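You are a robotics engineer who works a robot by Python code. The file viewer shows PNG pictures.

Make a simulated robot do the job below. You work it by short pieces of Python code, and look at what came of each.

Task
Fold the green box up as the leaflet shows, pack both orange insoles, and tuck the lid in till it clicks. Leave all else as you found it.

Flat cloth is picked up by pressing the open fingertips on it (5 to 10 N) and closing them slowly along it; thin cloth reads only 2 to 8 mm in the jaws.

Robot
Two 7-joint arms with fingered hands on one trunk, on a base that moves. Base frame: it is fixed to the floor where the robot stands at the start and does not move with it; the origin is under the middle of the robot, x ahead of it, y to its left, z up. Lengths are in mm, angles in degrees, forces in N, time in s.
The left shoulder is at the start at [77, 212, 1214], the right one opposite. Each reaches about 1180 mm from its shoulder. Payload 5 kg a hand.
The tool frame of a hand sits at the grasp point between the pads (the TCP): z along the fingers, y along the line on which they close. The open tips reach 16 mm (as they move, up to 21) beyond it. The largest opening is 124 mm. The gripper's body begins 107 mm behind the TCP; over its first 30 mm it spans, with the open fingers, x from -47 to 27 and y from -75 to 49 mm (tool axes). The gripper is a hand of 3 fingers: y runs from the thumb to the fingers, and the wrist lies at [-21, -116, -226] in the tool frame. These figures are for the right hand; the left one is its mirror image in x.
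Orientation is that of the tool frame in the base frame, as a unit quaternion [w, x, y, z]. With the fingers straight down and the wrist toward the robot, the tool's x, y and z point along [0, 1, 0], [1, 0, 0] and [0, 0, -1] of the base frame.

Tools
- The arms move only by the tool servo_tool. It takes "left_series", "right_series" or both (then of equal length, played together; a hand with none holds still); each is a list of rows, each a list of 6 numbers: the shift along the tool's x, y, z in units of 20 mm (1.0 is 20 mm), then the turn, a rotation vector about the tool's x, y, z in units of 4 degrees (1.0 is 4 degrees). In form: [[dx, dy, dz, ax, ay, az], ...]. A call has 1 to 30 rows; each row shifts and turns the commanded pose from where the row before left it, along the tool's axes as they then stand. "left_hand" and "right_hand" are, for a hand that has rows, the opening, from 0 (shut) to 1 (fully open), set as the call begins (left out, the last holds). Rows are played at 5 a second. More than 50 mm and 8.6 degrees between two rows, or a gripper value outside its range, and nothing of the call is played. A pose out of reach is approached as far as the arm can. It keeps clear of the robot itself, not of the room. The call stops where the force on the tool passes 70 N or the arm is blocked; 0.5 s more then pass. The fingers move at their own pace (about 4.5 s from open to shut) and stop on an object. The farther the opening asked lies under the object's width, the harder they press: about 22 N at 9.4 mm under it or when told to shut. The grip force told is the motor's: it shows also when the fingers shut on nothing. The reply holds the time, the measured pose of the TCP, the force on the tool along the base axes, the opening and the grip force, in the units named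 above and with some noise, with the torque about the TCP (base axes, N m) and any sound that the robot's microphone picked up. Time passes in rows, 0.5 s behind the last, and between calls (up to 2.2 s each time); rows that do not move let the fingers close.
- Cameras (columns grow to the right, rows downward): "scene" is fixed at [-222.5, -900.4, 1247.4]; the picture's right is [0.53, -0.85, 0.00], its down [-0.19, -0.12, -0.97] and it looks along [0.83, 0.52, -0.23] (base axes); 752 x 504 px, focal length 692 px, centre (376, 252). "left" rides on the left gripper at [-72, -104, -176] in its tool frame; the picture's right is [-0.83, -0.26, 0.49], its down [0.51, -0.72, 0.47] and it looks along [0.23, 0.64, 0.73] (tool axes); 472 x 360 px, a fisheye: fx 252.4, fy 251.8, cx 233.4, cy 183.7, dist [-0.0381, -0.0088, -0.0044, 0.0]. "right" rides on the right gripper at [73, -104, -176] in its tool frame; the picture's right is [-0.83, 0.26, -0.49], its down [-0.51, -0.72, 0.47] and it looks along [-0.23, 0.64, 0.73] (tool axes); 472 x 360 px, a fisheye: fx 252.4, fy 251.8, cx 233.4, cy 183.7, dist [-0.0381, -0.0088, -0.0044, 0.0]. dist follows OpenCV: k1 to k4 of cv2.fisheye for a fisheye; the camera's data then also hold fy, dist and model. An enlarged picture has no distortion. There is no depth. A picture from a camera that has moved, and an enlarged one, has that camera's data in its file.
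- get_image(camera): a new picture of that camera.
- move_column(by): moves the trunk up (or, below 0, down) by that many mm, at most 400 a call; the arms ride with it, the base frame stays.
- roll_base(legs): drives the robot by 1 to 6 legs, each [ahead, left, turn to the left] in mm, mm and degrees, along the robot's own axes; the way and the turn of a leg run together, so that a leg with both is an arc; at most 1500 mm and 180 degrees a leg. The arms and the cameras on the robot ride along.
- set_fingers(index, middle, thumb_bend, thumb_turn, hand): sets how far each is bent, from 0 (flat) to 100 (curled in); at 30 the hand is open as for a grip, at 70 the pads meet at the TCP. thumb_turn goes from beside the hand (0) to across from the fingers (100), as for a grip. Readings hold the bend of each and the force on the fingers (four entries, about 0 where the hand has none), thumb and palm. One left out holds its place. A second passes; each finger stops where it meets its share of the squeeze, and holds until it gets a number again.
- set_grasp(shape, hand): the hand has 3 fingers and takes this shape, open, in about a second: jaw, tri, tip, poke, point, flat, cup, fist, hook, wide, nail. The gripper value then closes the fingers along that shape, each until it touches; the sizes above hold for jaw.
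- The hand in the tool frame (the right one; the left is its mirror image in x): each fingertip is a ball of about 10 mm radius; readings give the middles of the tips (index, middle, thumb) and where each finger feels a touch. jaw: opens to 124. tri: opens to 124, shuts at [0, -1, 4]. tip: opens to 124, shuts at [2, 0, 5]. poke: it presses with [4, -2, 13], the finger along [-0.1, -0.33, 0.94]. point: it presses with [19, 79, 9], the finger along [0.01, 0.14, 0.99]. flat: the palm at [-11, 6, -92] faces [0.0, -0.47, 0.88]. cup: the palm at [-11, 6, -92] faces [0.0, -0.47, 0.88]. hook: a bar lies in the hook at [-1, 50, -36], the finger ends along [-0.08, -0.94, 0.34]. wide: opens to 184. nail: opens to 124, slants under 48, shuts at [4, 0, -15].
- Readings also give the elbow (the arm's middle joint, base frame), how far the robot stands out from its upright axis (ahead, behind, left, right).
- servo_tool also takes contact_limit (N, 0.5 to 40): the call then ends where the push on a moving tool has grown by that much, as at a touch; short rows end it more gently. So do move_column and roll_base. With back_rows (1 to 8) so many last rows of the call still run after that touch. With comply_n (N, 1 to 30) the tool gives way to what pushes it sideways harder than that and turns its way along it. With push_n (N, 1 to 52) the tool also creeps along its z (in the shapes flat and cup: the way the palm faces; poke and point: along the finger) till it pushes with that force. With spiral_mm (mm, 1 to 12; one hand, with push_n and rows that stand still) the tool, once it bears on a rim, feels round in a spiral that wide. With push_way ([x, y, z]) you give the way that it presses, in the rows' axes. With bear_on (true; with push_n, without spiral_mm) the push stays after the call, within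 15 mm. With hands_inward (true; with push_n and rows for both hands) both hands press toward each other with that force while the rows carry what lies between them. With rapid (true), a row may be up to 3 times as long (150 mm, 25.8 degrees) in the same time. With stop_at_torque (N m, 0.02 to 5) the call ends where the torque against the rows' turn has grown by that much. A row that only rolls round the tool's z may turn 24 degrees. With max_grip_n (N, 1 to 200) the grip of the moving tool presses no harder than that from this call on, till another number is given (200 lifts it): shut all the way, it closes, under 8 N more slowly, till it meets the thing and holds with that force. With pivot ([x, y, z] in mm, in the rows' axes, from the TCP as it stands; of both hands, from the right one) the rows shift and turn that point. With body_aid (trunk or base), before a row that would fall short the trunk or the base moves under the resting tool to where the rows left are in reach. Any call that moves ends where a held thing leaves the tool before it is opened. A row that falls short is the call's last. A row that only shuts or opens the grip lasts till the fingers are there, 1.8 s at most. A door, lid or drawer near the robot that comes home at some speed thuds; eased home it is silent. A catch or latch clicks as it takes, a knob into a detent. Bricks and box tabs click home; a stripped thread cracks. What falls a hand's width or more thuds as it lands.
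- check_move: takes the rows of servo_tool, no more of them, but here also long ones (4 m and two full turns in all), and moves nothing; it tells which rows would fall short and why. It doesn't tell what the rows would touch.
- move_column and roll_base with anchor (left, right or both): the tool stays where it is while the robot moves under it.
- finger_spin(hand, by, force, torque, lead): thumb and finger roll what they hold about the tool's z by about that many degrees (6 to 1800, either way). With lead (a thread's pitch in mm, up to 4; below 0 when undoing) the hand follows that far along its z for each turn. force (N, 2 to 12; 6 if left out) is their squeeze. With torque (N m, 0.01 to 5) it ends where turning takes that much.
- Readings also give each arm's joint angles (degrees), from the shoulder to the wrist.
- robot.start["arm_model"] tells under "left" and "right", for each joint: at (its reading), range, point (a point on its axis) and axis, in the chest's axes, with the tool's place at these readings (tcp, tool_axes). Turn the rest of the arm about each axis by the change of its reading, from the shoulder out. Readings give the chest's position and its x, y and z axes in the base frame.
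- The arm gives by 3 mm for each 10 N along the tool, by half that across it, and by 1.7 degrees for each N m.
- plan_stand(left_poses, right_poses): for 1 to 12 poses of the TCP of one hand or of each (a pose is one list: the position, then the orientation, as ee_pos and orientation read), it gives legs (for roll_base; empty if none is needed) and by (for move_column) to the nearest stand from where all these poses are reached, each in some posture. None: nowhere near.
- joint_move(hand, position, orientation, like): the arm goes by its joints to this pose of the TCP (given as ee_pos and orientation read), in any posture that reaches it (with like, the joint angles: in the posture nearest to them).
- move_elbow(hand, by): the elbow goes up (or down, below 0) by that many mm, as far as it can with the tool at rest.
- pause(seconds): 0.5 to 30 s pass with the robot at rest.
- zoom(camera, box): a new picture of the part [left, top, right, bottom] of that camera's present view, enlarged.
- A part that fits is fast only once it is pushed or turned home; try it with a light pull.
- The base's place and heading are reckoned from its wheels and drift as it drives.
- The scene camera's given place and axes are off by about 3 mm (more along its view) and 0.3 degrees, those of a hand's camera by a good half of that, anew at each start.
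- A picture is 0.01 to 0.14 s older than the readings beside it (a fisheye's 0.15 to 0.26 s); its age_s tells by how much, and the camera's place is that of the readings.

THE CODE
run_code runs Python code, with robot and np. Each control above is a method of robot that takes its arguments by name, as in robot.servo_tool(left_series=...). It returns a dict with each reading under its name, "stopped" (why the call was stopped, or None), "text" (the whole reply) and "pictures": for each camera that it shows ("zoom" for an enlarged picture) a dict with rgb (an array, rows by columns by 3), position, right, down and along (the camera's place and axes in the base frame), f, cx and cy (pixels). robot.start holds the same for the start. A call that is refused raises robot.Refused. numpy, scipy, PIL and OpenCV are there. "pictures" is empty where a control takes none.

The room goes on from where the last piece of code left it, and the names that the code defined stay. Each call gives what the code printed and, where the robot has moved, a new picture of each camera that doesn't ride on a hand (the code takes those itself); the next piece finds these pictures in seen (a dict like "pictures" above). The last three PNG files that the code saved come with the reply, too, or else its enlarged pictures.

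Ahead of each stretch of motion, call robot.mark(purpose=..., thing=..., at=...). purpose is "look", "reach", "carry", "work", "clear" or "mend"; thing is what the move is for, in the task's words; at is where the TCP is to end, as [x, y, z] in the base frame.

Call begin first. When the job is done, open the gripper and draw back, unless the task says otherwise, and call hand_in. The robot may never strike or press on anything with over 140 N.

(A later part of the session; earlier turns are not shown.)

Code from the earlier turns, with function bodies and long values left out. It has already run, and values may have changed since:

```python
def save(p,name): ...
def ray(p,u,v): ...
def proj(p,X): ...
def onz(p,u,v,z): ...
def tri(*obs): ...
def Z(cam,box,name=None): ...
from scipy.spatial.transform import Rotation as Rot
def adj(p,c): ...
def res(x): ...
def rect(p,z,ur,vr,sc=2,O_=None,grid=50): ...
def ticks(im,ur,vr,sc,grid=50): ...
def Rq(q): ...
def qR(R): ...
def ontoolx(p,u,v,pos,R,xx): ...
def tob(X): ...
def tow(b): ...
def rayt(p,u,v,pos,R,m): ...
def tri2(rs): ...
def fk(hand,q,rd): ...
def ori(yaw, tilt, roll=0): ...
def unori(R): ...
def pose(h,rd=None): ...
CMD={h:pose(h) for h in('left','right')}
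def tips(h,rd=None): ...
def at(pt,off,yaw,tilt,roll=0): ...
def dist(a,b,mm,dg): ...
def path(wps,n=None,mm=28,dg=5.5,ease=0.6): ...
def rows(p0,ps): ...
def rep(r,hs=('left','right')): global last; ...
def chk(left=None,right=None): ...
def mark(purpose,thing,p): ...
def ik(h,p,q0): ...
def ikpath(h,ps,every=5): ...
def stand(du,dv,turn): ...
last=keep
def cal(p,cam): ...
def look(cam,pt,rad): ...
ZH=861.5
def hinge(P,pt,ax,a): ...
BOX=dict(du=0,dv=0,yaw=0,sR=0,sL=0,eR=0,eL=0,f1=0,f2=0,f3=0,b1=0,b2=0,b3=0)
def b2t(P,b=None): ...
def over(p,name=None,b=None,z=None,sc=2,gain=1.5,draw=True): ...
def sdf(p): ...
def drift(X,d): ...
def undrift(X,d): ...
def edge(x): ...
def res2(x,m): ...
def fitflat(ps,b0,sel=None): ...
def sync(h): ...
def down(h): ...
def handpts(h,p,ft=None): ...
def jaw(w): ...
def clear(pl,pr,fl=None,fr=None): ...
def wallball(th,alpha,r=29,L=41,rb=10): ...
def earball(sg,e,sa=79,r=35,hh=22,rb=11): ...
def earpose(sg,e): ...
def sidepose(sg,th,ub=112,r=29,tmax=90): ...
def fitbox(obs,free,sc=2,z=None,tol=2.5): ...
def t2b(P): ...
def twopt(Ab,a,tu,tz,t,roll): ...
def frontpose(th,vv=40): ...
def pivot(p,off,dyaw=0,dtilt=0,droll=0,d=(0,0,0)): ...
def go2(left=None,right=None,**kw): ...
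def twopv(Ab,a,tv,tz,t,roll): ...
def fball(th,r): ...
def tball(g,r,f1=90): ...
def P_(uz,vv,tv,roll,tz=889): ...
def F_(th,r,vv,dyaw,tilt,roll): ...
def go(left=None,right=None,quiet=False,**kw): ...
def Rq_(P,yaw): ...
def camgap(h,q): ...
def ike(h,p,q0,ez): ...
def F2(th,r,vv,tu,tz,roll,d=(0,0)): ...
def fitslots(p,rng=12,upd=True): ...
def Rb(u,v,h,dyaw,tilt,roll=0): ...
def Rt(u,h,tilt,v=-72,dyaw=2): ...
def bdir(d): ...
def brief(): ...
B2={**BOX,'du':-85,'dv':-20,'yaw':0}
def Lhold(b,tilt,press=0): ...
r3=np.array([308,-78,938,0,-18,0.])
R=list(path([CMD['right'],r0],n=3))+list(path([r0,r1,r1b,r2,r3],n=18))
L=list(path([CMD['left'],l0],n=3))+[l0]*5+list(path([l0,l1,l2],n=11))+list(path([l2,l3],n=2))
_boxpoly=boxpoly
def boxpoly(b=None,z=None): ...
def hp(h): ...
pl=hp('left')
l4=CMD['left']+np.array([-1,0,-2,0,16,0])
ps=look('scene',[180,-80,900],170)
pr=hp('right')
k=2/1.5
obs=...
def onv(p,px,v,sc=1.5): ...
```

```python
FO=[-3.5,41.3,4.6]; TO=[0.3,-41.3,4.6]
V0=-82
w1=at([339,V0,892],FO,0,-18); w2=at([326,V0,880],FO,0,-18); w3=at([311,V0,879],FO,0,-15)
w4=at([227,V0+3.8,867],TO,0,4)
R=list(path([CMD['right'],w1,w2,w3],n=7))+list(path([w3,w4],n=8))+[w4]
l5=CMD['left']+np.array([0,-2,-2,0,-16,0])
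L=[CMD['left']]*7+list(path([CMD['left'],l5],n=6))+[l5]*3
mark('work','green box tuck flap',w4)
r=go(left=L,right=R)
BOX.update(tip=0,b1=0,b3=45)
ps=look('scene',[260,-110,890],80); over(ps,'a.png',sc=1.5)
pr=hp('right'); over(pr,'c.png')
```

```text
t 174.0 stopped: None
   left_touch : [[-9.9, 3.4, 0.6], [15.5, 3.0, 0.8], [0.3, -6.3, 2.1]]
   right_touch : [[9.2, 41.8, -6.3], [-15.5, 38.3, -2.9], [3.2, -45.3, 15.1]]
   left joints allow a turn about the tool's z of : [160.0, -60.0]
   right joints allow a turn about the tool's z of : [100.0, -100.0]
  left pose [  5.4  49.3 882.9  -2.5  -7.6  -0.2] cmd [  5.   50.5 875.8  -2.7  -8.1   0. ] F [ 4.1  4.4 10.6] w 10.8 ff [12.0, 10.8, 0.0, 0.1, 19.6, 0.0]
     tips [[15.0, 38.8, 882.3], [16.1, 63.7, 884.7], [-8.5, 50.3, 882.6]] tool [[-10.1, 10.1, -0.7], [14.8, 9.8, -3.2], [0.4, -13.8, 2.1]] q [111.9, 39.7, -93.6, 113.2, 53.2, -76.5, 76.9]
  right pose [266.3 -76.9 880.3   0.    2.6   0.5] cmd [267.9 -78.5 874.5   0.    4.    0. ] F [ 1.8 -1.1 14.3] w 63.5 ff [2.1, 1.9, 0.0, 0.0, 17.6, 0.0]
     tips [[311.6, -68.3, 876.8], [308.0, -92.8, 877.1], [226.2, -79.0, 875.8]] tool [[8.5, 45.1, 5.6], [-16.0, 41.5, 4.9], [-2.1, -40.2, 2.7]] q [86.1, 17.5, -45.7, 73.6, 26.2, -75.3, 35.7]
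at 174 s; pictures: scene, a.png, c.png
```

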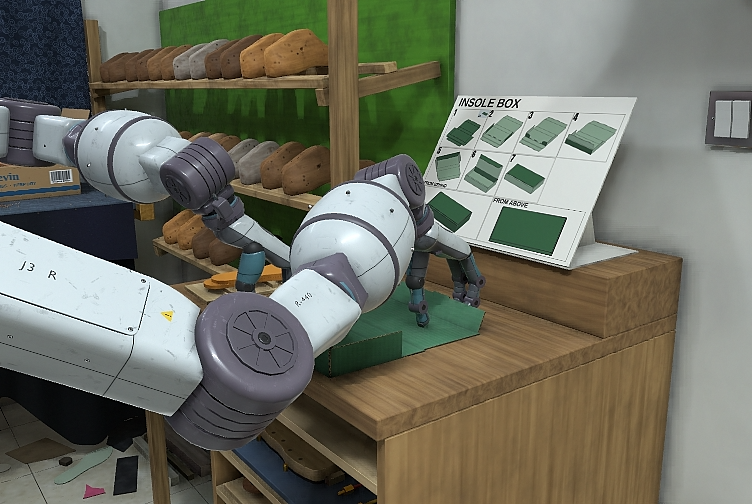

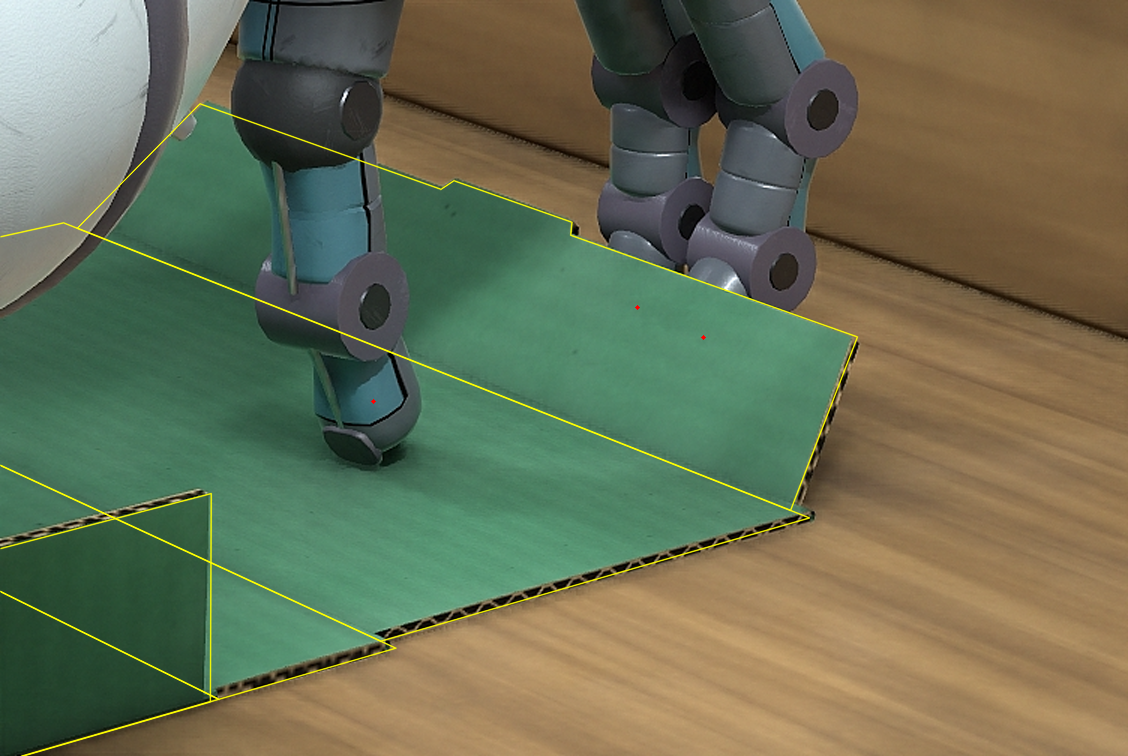

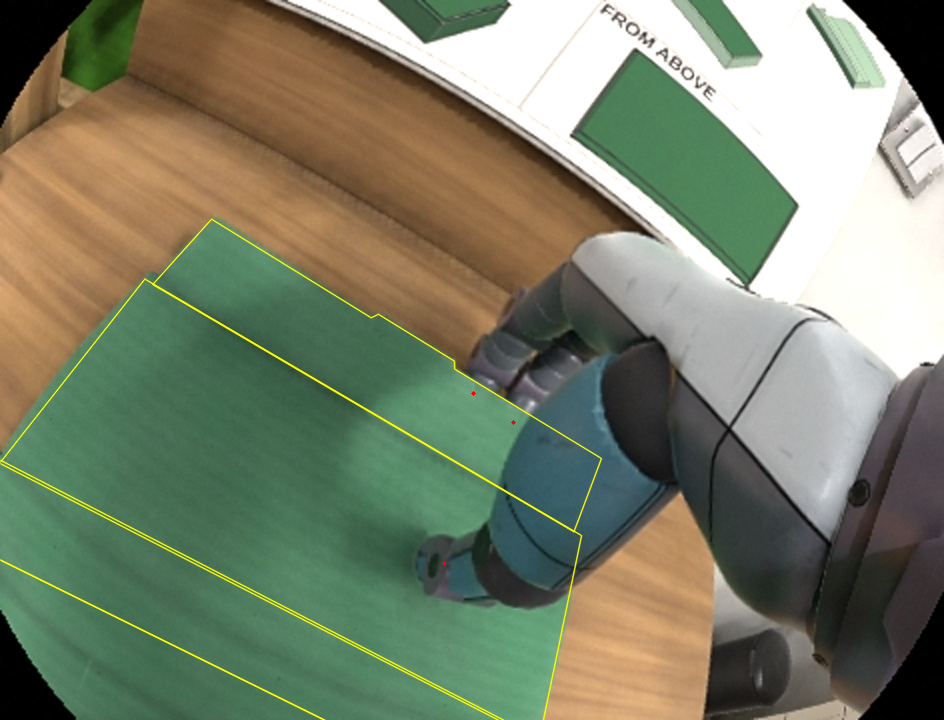

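```python
print(last['right_bend'])
r=robot.set_fingers(index=59,middle=59,hand='right'); rep(r,('right',))
w5=pivot(CMD['right'],[0.3,-43,13],dtilt=12,d=(0,0,-2))
r=go(right=path([CMD['right'],w5],n=3))
BOX.update(b3=85)
ps=look('scene',[260,-110,890],80); over(ps,'a.png',sc=1.5)
pr=hp('right'); over(pr,'c.png')
```

```text
[47.0, 49.0, 50.0, 100.0]
t 174.9 stopped: None
   left_mean force : [4.06, 3.0, 11.78]
   left_touch : [[-8.8, 3.1, -0.2], [15.0, 3.2, 1.1], [0.2, -6.3, 1.0]]
   right_mean force : [4.1, -3.24, 13.56]
   right_touch : [[9.2, 38.7, -7.2], [-16.4, 32.1, -1.0], [3.3, -46.9, 14.7]]
  right pose [268.4 -76.7 880.8   0.1   2.9   0.5] cmd [267.9 -78.5 874.5   0.    4.    0. ] F [ 5.  -0.4 12.9] w 69.0 ff [4.2, 2.1, 0.0, 0.0, 13.9, 0.0]
     tips [[310.9, -67.5, 877.4], [305.4, -92.0, 875.5], [227.0, -78.5, 875.6]] tool [[9.1, 42.3, 5.6], [-15.4, 36.7, 7.0], [-1.7, -41.6, 3.1]] q [86.1, 17.5, -45.7, 73.7, 25.9, -74.9, 35.8]
t 176.0 stopped: None
   left_touch : [[-10.0, 2.9, -0.2], [15.5, 2.9, 0.8], [-0.2, -6.0, 1.9]]
   right_touch : [[9.0, 33.4, -1.0], [-16.1, 29.2, 2.5], [2.7, -43.9, 14.5]]
   right joints allow a turn about the tool's z of : [110.0, -130.0]
  left pose [  5.2  49.3 882.9  -2.5  -7.6  -0.2] cmd [  5.   50.5 875.8  -2.7  -8.1   0. ] F [5.  4.  9.8] w 10.8 ff [12.6, 11.0, 0.1, 0.1, 19.0, 0.0]
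     tips [[14.9, 38.7, 882.3], [16.0, 63.6, 884.7], [-8.7, 50.3, 882.6]] tool [[-10.1, 10.1, -0.7], [14.8, 9.8, -3.2], [0.4, -13.8, 2.1]] q [111.9, 39.7, -93.6, 113.3, 53.2, -76.6, 76.9]
  right pose [260.3 -76.9 889.2   0.3  14.5   0.4] cmd [263.6 -78.5 880.9   0.   16.    0. ] F [-0.1 -0.3 17.5] w 64.4 ff [2.0, 3.1, 0.0, 0.0, 20.9, 0.1]
     tips [[298.6, -68.8, 894.1], [297.7, -92.2, 891.5], [223.3, -79.8, 875.7]] tool [[8.0, 38.3, 4.9], [-15.4, 36.7, 7.0], [-2.8, -39.2, 3.8]] q [81.7, 21.2, -46.9, 83.0, 17.2, -68.3, 42.2]
at 176 s; pictures: scene, a.png, c.png
```

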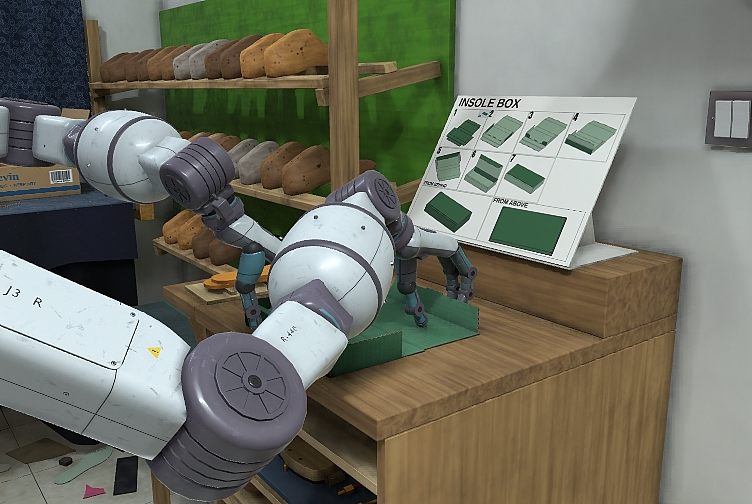

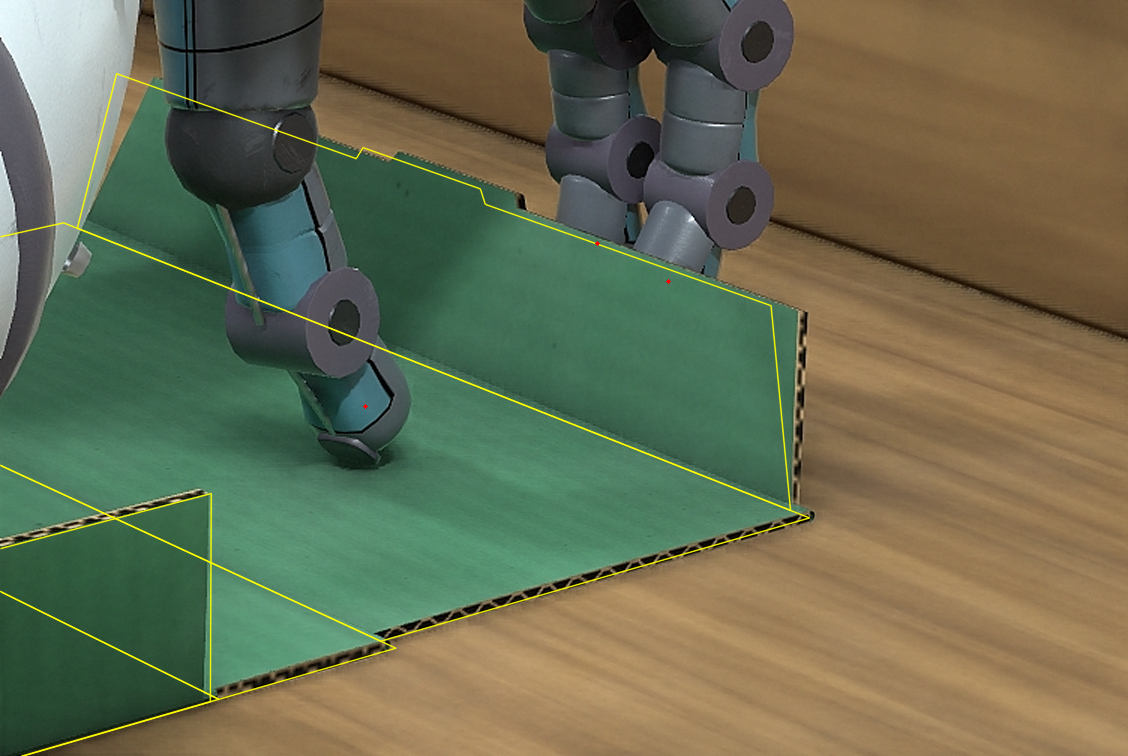

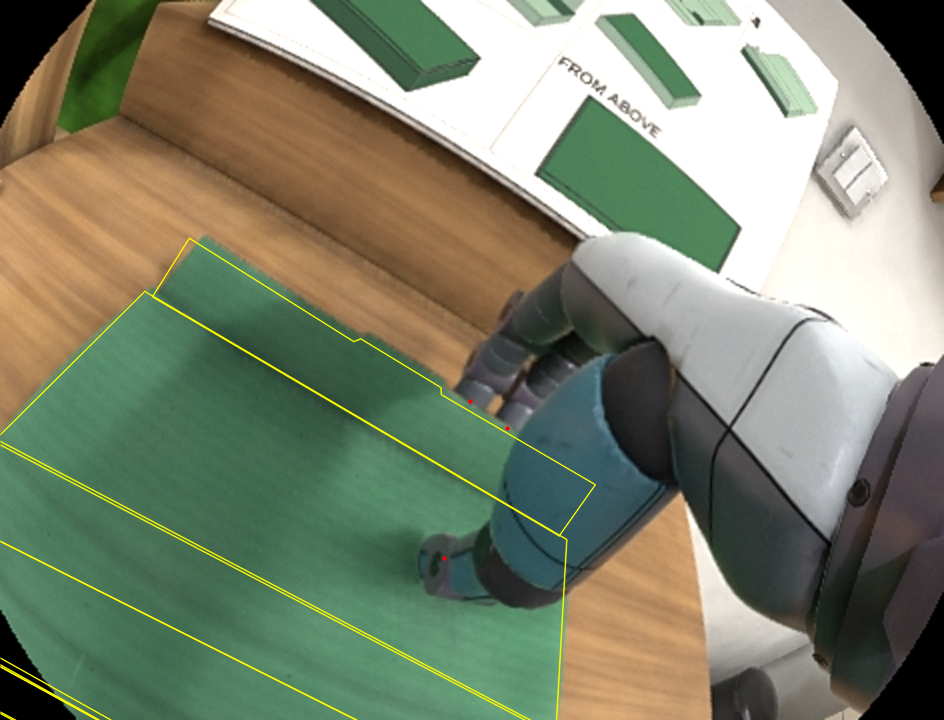

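```python
r=robot.set_fingers(index=98,middle=98,hand='right'); rep(r,('right',)); print(last['right_bend'])
BOX.update(b3=140)
ps=look('scene',[260,-110,890],80); over(ps,'a.png',sc=1.5)
pr=hp('right'); over(pr,'c.png')
```

```text
t 177.0 stopped: None
   left_mean force : [4.71, 2.32, 10.48]
   left_touch : [[-10.5, 3.3, 0.1], [14.5, 2.6, 0.5], [0.1, -5.7, 1.3]]
   right_mean force : [0.28, -1.76, 17.39]
   right_touch : [[11.1, 21.0, 1.6], [-15.8, 18.6, 4.0], [2.3, -44.8, 15.0]]
  right pose [261.3 -77.4 889.8   0.1  15.1   0.3] cmd [263.6 -78.5 880.9   0.   16.    0. ] F [ 1.8 -2.  16.6] w 54.4 ff [2.6, 3.4, 0.1, 0.0, 16.4, 0.0]
     tips [[289.8, -65.7, 892.7], [289.7, -93.1, 891.2], [223.1, -79.0, 875.5]] tool [[11.6, 28.2, 4.7], [-15.8, 27.7, 6.0], [-1.6, -40.6, 3.8]] q [81.6, 21.3, -46.9, 83.2, 16.5, -67.9, 42.5]
[58.0, 58.0, 52.0, 100.0]
at 177 s; pictures: scene, a.png, c.png
```

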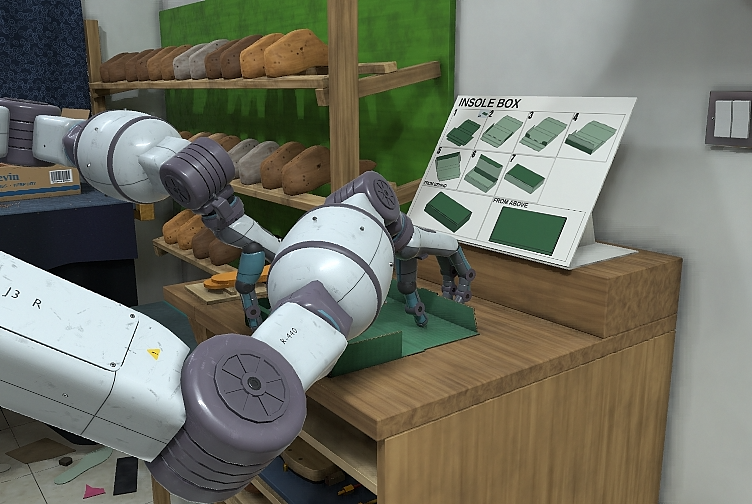

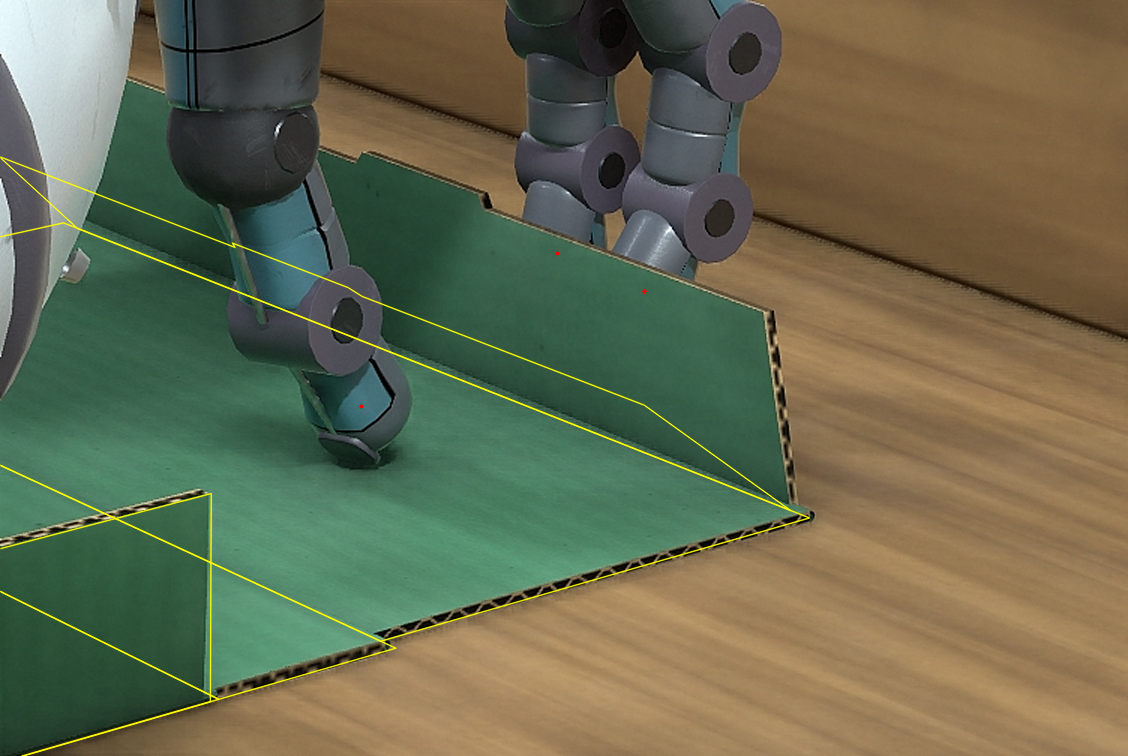

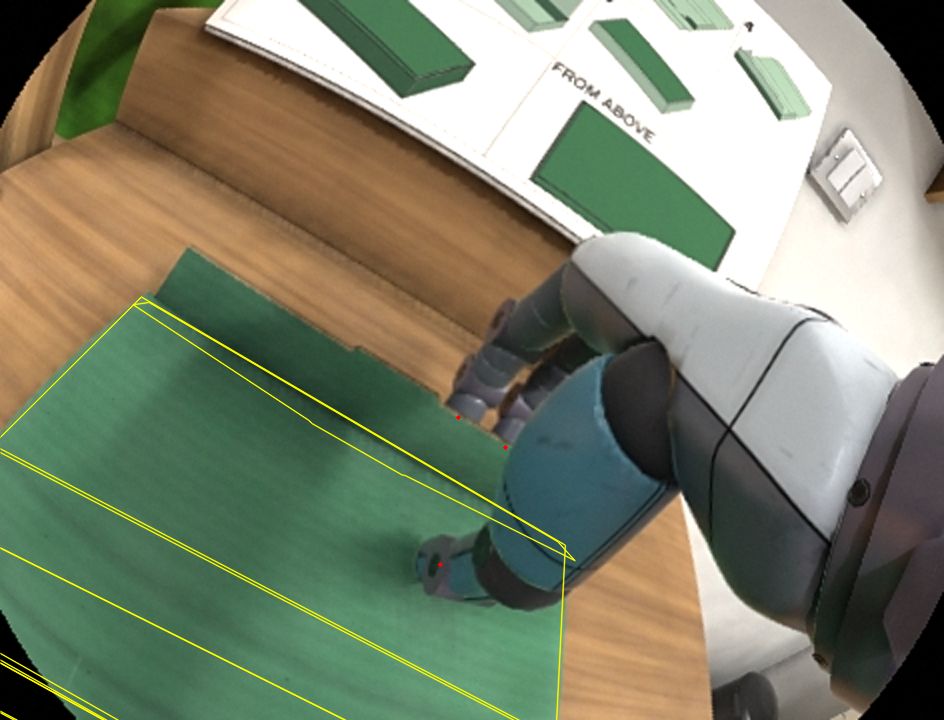

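```python
r=robot.pause(seconds=1.0); rep(r,('right',)); print(last['right_bend'])
```

```text
t 178.3 stopped: None
   left_mean force : [4.85, 2.0, 10.4]
   left_touch : [[-9.9, 2.6, 0.1], [15.5, 2.8, 1.0], [-0.5, -6.1, 2.2]]
   right_mean force : [0.46, -2.73, 17.75]
   right_touch : [[11.1, 20.2, 2.9], [-15.4, 17.8, 4.2], [3.3, -45.1, 14.4]]
  right pose [261.3 -77.3 889.8   0.3  15.4   0.2] cmd [263.6 -78.5 880.9   0.   16.    0. ] F [ 1.1 -3.4 17.4] w 53.9 ff [2.2, 3.3, 0.0, 0.0, 16.1, 0.0]
     tips [[288.6, -67.0, 893.4], [288.1, -93.0, 891.2], [223.2, -79.0, 875.3]] tool [[10.2, 27.3, 3.8], [-15.9, 26.1, 5.7], [-1.6, -40.6, 3.8]] q [81.5, 21.3, -47.0, 83.2, 16.5, -67.8, 42.4]
[59.0, 59.0, 53.0, 100.0]
at 178 s; pictures: scene
```

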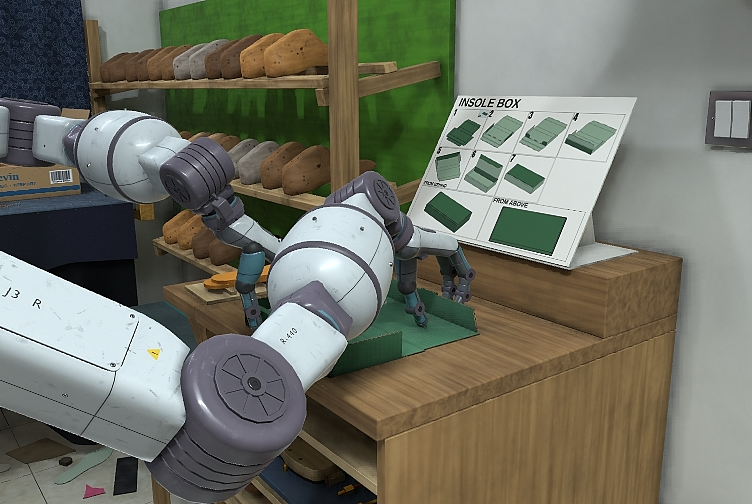

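```python
for i in range(3):
    r=robot.set_fingers(index=100,middle=100,hand='right'); rep(r,('right',)); print(last['right_bend'])
    t=tips('right')
    if t[:2,0].mean()<258 or min(last['right_finger forces'][:2])<0.5: break
ps=look('scene',[260,-110,890],80); over(ps,'a.png',sc=1.5)
pr=hp('right'); over(pr,'c.png')
```

```text
t 179.2 stopped: None
   left_mean force : [4.54, 1.56, 10.19]
   left_touch : [[-9.8, 2.1, 0.2], [15.3, 3.1, 1.0], [-0.2, -6.2, 2.3]]
   right_mean force : [1.29, -1.99, 17.34]
   right_touch : [[9.0, 14.1, 4.6], [-16.2, 13.7, 4.7], [3.6, -45.8, 15.3]]
  right pose [261.7 -76.9 890.   -0.1  15.3   0.2] cmd [263.6 -78.5 880.9   0.   16.    0. ] F [ 2.2 -2.2 16.1] w 48.9 ff [2.0, 4.2, 0.0, 0.1, 13.9, 0.0]
     tips [[284.4, -68.6, 889.3], [284.4, -93.3, 890.2], [223.2, -78.6, 876.6]] tool [[8.4, 21.7, 6.7], [-16.3, 22.0, 5.8], [-1.8, -40.7, 2.7]] q [81.6, 21.1, -47.0, 83.1, 16.2, -68.1, 42.5]
[61.0, 62.0, 55.0, 100.0]
t 180.0 stopped: None
   left_mean force : [4.8, 2.29, 10.13]
   left_touch : [[-9.9, 2.2, -0.4], [15.0, 2.5, 1.1], [0.6, -5.1, 1.5]]
   right_mean force : [1.51, -2.25, 16.95]
   right_touch : [[9.1, 7.2, 6.0], [-16.6, 5.9, 3.5], [3.2, -45.9, 15.0]]
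  right pose [261.6 -77.  889.6  -0.   15.    0.1] cmd [263.6 -78.5 880.9   0.   16.    0. ] F [ 3.1 -2.8 17.2] w 41.3 ff [2.0, 3.5, 0.1, 0.1, 15.9, 0.0]
     tips [[275.4, -67.5, 889.5], [275.2, -94.3, 890.5], [224.1, -77.7, 876.8]] tool [[9.6, 13.2, 3.7], [-17.2, 13.3, 2.6], [-0.7, -39.6, 2.6]] q [81.7, 21.1, -47.0, 83.0, 16.4, -68.3, 42.5]
[67.0, 69.0, 58.0, 100.0]
t 181.3 stopped: None
   left_mean force : [4.1, 2.27, 10.54]
   left_touch : [[-9.8, 3.8, 0.2], [15.1, 2.8, 1.0], [0.0, -5.7, 2.5]]
   right_mean force : [3.39, -2.52, 17.68]
   right_touch : [[9.0, -5.7, 2.9], [-21.7, -5.1, 6.1], [3.5, -46.2, 15.5]]
  right pose [262.3 -76.  889.9   0.   15.2   0.2] cmd [263.6 -78.5 880.9   0.   16.    0. ] F [ 3.  -1.1 17.6] w 28.0 ff [2.0, 3.0, 0.0, 0.1, 16.0, 0.0]
     tips [[263.3, -66.7, 890.9], [263.4, -90.8, 893.1], [224.4, -77.6, 875.6]] tool [[9.3, 1.2, -0.7], [-14.8, 1.9, -2.8], [-1.6, -40.4, 3.9]] q [81.7, 21.1, -47.0, 83.1, 16.3, -68.1, 42.5]
[73.0, 73.0, 58.0, 100.0]
at 182 s; pictures: scene, a.png, c.png
```

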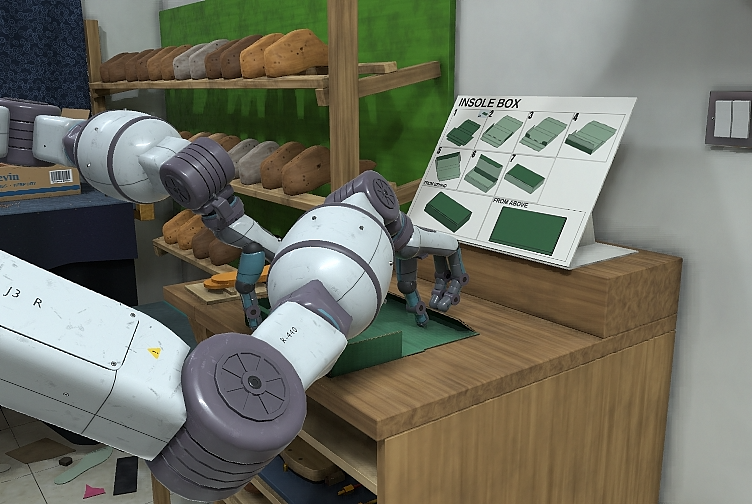

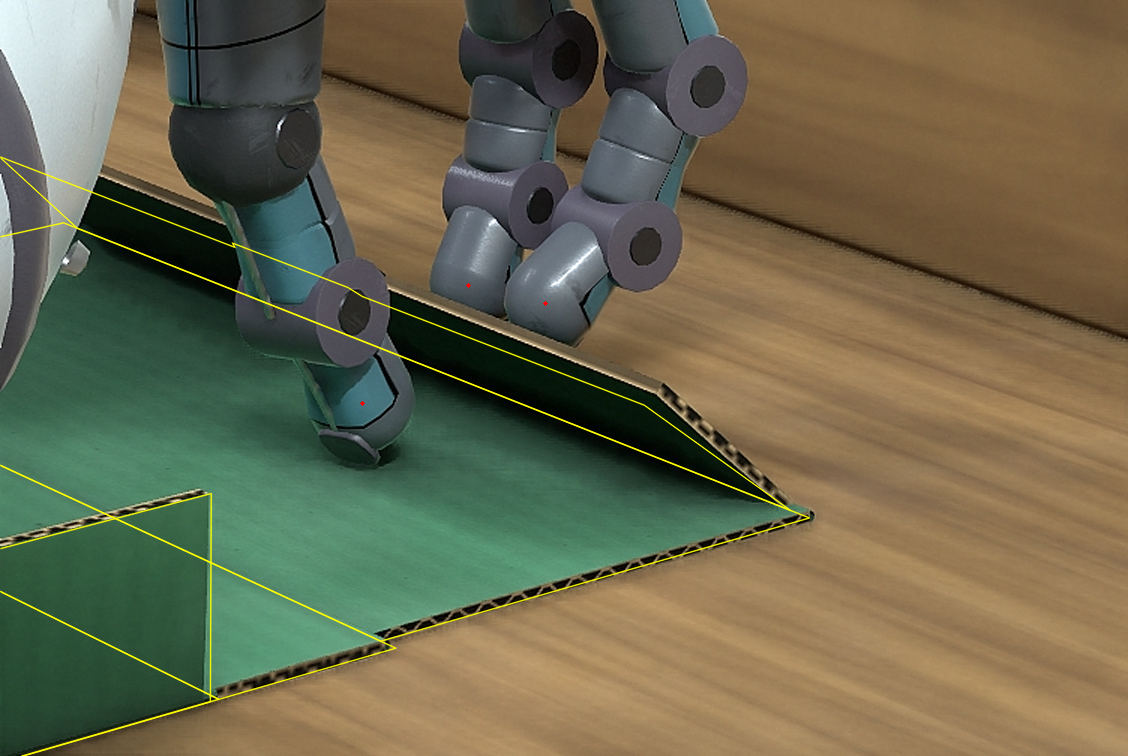

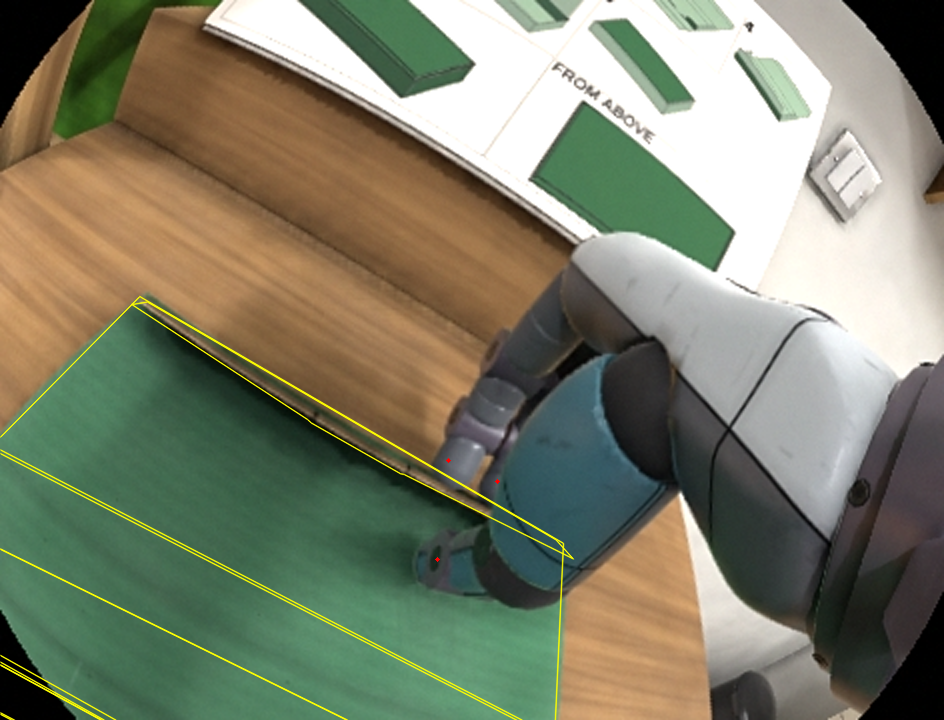

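```python
w6=pivot(CMD['right'],[0.3,-43,13],dtilt=-16,d=(-8,0,1))
r=go(right=list(path([CMD['right'],w6],n=4))+[w6])
BOX.update(b3=160)
ps=look('scene',[260,-110,890],80); over(ps,'a.png',sc=1.5)
pr=hp('right'); over(pr,'c.png')
```

```text
t 182.9 stopped: None
   left_touch : [[-10.1, 3.2, 0.6], [15.0, 3.0, 1.5], [0.5, -5.0, 1.9]]
   right_touch : [[13.1, -9.3, 6.7], None, [4.1, -45.0, 14.6]]
   right joints allow a turn about the tool's z of : [90.0, -90.0]
  left pose [  5.   49.1 882.9  -2.6  -7.6  -0.2] cmd [  5.   50.5 875.8  -2.7  -8.1   0. ] F [ 1.8  3.5 10.5] w 10.8 ff [11.8, 9.6, 0.0, 0.0, 19.9, 0.0]
     tips [[14.6, 38.5, 882.3], [15.7, 63.4, 884.7], [-9.0, 50.1, 882.6]] tool [[-10.1, 10.1, -0.7], [14.8, 9.8, -3.2], [0.4, -13.8, 2.1]] q [111.9, 39.7, -93.5, 113.3, 53.3, -76.6, 76.9]
  right pose [260.4 -77.4 877.7  -0.2  -0.4   0.4] cmd [260.9 -78.5 870.5   0.    0.    0. ] F [ 6.2 -2.7 13.7] w 20.1 ff [4.9, 0.0, 0.1, 0.1, 9.8, 0.1]
     tips [[254.7, -69.7, 883.1], [248.1, -91.7, 891.0], [221.3, -78.3, 874.7]] tool [[7.7, -5.8, -5.3], [-14.2, -12.3, -13.3], [-1.0, -39.1, 3.3]] q [87.0, 17.0, -45.9, 72.2, 28.0, -77.3, 35.1]
at 183 s; pictures: scene, a.png, c.png
```

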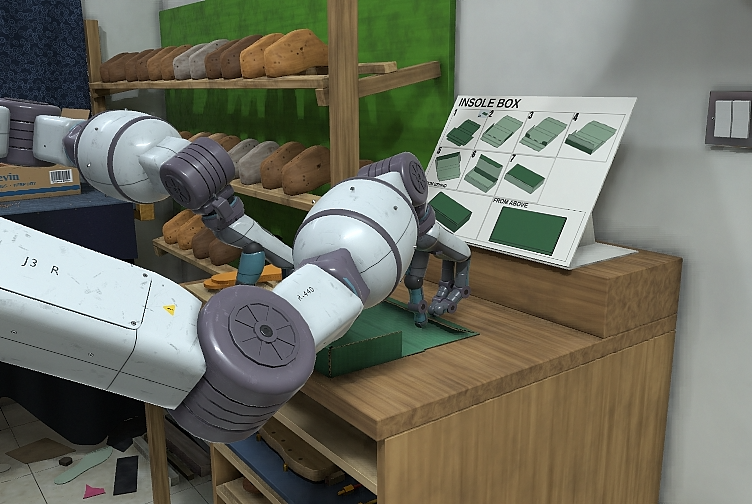

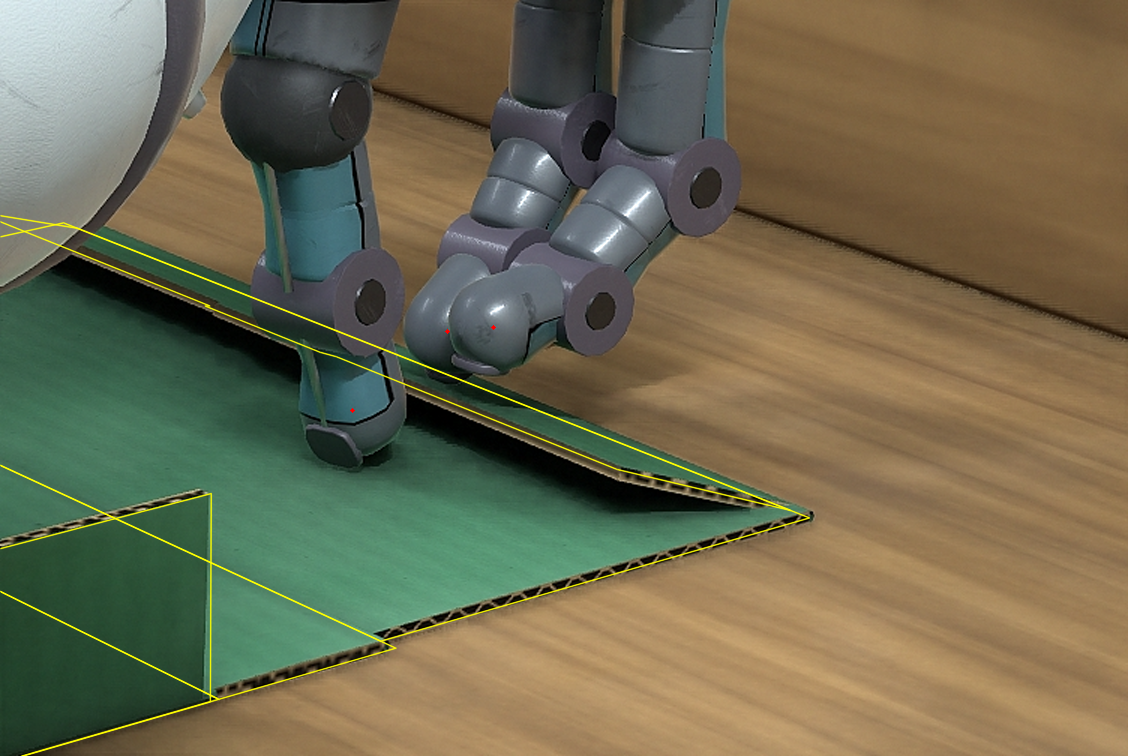

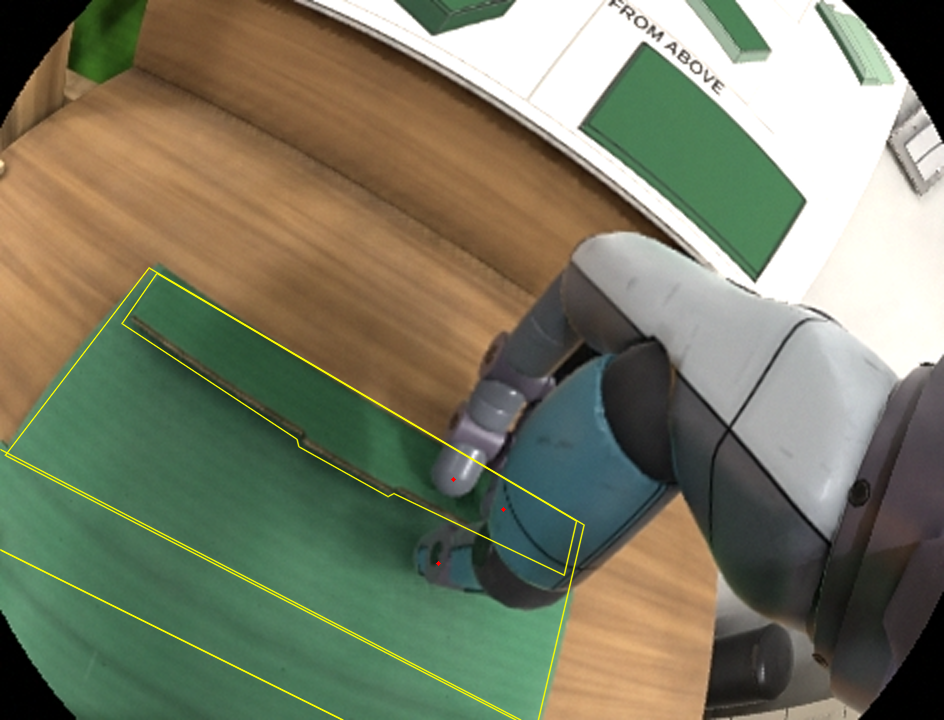

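```python
w7=np.array([268,-78.5,890,0,14,0.])
mark('reach','green box tuck flap',w7)
r=go2(right=list(path([CMD['right'],[260,-78.5,884,0,7,0],w7],n=7)),left=[CMD['left']]*7,rh=52/124)
BOX.update(b3=90)
ps=look('scene',[260,-110,890],80); over(ps,'a.png',sc=1.5)
pr=hp('right'); over(pr,'c.png')
```

```text
t 184.6 stopped: None
   left_touch : [[-10.7, 3.2, -0.9], [15.1, 2.7, 0.6], [-0.4, -6.7, 2.2]]
   right_touch : [None, None, [5.5, -49.3, 16.0]]
   left joints allow a turn about the tool's z of : [160.0, -50.0]
   right joints allow a turn about the tool's z of : [110.0, -120.0]
t 184.6 stopped: None
   left_touch : [[-10.7, 3.2, -0.9], [15.1, 2.7, 0.6], [-0.4, -6.7, 2.2]]
   right_touch : [None, None, [5.5, -49.3, 16.0]]
   left joints allow a turn about the tool's z of : [160.0, -50.0]
   right joints allow a turn about the tool's z of : [110.0, -120.0]
  left pose [  5.1  49.  882.8  -2.6  -7.6  -0.1] cmd [  5.   50.5 875.8  -2.7  -8.1   0. ] F [ 0.5  3.6 12.3] w 10.8 ff [11.7, 9.1, 0.0, 0.0, 20.5, 0.1]
     tips [[14.7, 38.5, 882.2], [15.2, 63.2, 884.1], [-8.8, 50.1, 882.5]] tool [[-10.1, 10.1, -0.7], [14.6, 9.2, -2.6], [0.4, -13.8, 2.1]] q [112.0, 39.7, -93.5, 113.4, 53.3, -76.7, 76.9]
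  right pose [268.7 -75.9 890.2   0.   13.8  -0. ] cmd [268.  -78.5 890.    0.   14.    0. ] F [-0.3 -0.3  2.9] w 56.6 ff [0.0, 0.0, 0.0, 0.1, 1.7, 0.0]
     tips [[303.8, -66.9, 893.9], [305.5, -91.7, 893.9], [227.5, -76.0, 877.9]] tool [[9.0, 35.0, 4.8], [-15.8, 36.6, 5.2], [0.0, -43.0, 2.1]] q [82.7, 20.6, -47.2, 81.4, 17.8, -68.6, 41.5]
at 185 s; pictures: scene, a.png, c.png
```

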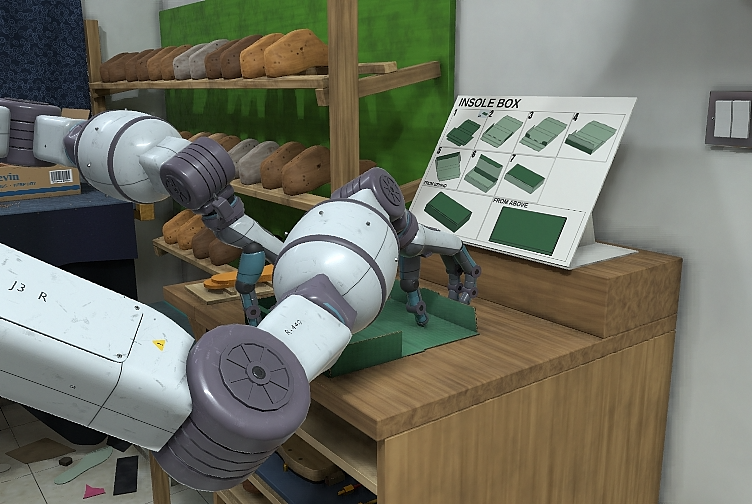

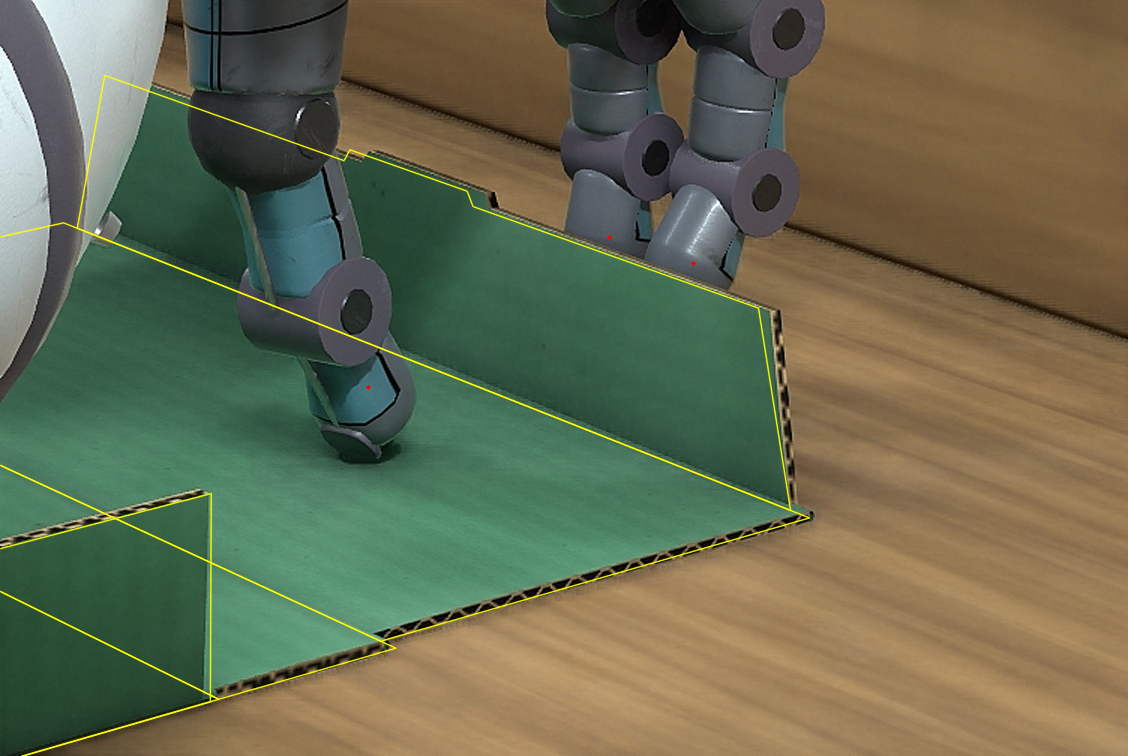

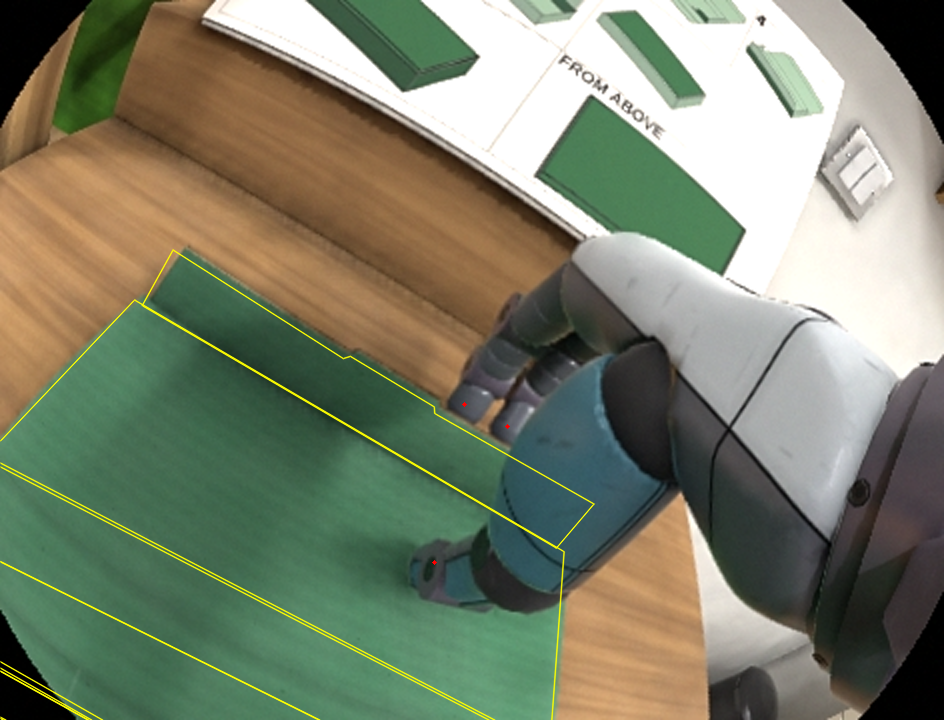

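```python
k=2/1.5
obs=[(ps,(776*k,310*k),'tuck',6),(ps,(494*k,192*k),'tuck',4),(ps,(812*k,516*k),'lid',2),(ps,(210*k,492*k),'sideR',2),(pr,(186,249),'tuck',1)]
fitbox(obs,['du','dv','yaw','b3'],tol=4)
def chain(b1,b2,b3,panel,s,n=0,v=0):
    # point s along the panel from its hinge, n off its outer face (mid-plane), in the table frame
    p=np.array([211.,0]);a=0
    for nm,ang,Ln in(('back',b1,43),('lid',b2,113.5),('tuck',b3,40.5)):
        a+=np.radians(ang);d=np.array([np.cos(a),np.sin(a)])
        if nm==panel: p=p+s*d+n*np.array([d[1],-d[0]]);break
        p=p+Ln*d
    return b2t([p[0],v,ZH+p[1]])
def lean(tilt,beta,yaw=0): return unori(ori(yaw,tilt,0)@Rot.from_euler('y',beta,degrees=True).as_matrix())
def gp(b1,beta=16,v=-78):
    b2=25*np.tanh(0.72*b1/25); a=b1+b2
    return at(chain(b1,b2,83,'tuck',24,0,v),[0,0,4],*lean(5+a*70/110,beta,BOX['yaw']))
l6=CMD['left']+np.array([0,0,-4,0,0,0])
P=[gp(b) for b in np.linspace(0,86,13)]
print(np.round(P,0)); print([clear(l6,p,fl=jaw(11),fr=jaw(3)) for p in P])
q=last['right_joint angles']
for p in P[::3]:
    q,e=ik('right',p,q); print(q.round(0),round(e,1),round(camgap('right',q)),tob(fk('right',q,last)[2][3]).round(0),tob(fk('right',q,last)[2][5]).round(0))
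chk(right=P)
```

```text
{'du': -88.1, 'dv': -26.1, 'yaw': -1.6, 'b3': 84.7} res mm [ 0.5 -0.2 -0.6 -0.3  0.7  1.2 -0.3  0.5 -0.4 -0.9]
[[ 280. -111.  889.   -0.    5.   16.]
 [ 271. -111.  919.    2.   13.   16.]
 [ 258. -110.  945.    4.   21.   15.]
 [ 240. -110.  967.    6.   28.   14.]
 [ 221. -109.  985.    8.   35.   13.]
 [ 200. -109.  999.    9.   41.   12.]
 [ 179. -108. 1009.   10.   47.   11.]
 [ 157. -108. 1015.   11.   52.   10.]
 [ 136. -107. 1019.   12.   57.    9.]
 [ 115. -107. 1019.   13.   62.    8.]
 [  95. -106. 1017.   13.   67.    6.]
 [  75. -106. 1013.   14.   71.    5.]
 [  57. -105. 1006.   14.   76.    4.]]
[(154, 8, 13), (145, 8, 13), (123, 11, 13), (95, 13, 13), (66, 13, 13), (41, 13, 13), (24, 13, 13), (18, 13, 13), (25, 13, 13), (39, 13, 13), (60, 13, 13), (81, 13, 8), (73, 13, 8)]
[ 82.  22. -38.  74.  37. -65.  35.] 0.0 93 [-244. -368.  969.] [ 144. -190. 1089.]
[ 73.  27. -34.  96.  20. -56.  42.] 0.0 98 [-302. -407.  921.] [  38. -187. 1101.]
[ 60.  27. -28. 110.   3. -46.  45.] 0.0 99 [-371. -414.  863.] [ -55. -185. 1073.]
[ 47.  23. -21. 118. -13. -32.  45.] 0.0 97 [-457. -384.  801.] [-127. -183. 1019.]
[ 33.  12. -12. 121. -24. -10.  41.] 0.0 89 [-556. -303.  750.] [-179. -181.  947.]
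every row is in reach
right fingertips at the last pose, as now bent (base frame): [[579.0, -345.0, 1037.0], [576.0, -370.0, 1037.0], [557.0, -346.0, 962.0]]
at 185 s; pictures: scene
```

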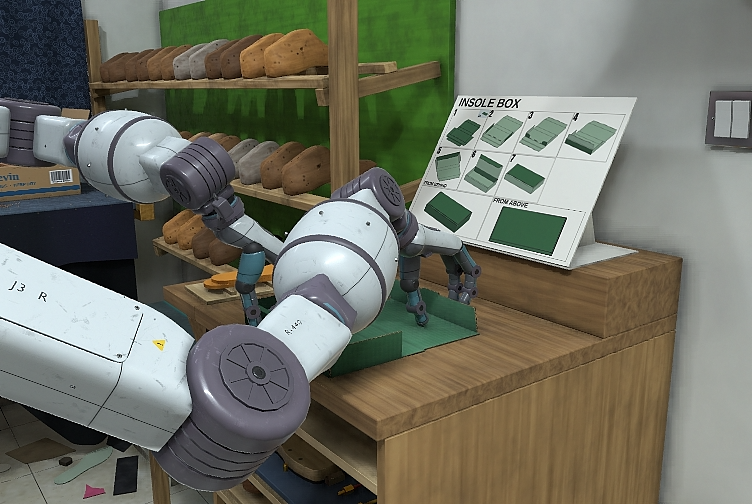

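```python
P=[gp(b,beta=18) for b in np.linspace(0,86,13)]
mark('reach','green box tuck flap',P[0])
R=list(path([CMD['right'],P[0]],n=5))+[P[0]]*5
L=list(path([CMD['left'],l6],n=5))+[l6]*5
r=go(left=L,right=R,rh=0)
ps=look('scene',[260,-110,890],80); over(ps,'a.png',sc=1.5)
pr=hp('right'); over(pr,'c.png')
```

```text
t 187.8 stopped: None
   left_mean force : [2.67, 1.44, 20.97]
   left_touch : [[-10.1, 2.8, -0.2], [13.5, 2.8, 1.5], [0.0, -6.8, 2.2]]
   right_mean force : [0.36, -0.32, -0.02]
   right_touch : [[8.4, 3.8, 2.6], [-15.1, 3.5, 2.9], [-0.6, 0.0, 5.1]]
   left joints allow a turn about the tool's z of : [230.0, -110.0]
   right joints allow a turn about the tool's z of : [110.0, -90.0]
  left pose [  5.2  48.9 881.9  -2.6  -7.5  -0.2] cmd [  5.   50.5 871.8  -2.7  -8.1   0. ] F [ 2.1  1.2 21.9] w 10.7 ff [12.4, 11.4, 0.0, 0.1, 21.8, 0.0]
     tips [[13.2, 38.9, 881.5], [15.4, 63.0, 883.2], [-8.7, 49.9, 881.6]] tool [[-9.6, 8.4, -0.7], [14.6, 9.2, -2.6], [0.4, -13.8, 2.1]] q [112.7, 39.7, -94.4, 113.5, 53.5, -76.1, 77.3]
  right pose [ 278.3 -110.7  885.7   -0.1    5.1   18.1] cmd [ 279.7 -111.2  889.1    0.1    5.3   17.9] F [0.  1.1 0. ] w 1.5 ff [5.7, 2.7, 0.0, 0.0, 7.8, 0.0]
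     tips [[289.8, -102.0, 883.9], [289.0, -123.5, 878.1], [270.3, -109.5, 881.8]] tool [[7.8, 11.1, 5.4], [-14.5, 10.4, 4.2], [-0.1, -8.3, 3.4]] q [82.0, 22.2, -38.0, 74.3, 38.2, -64.2, 35.2]
at 188 s; pictures: scene, a.png, c.png
```

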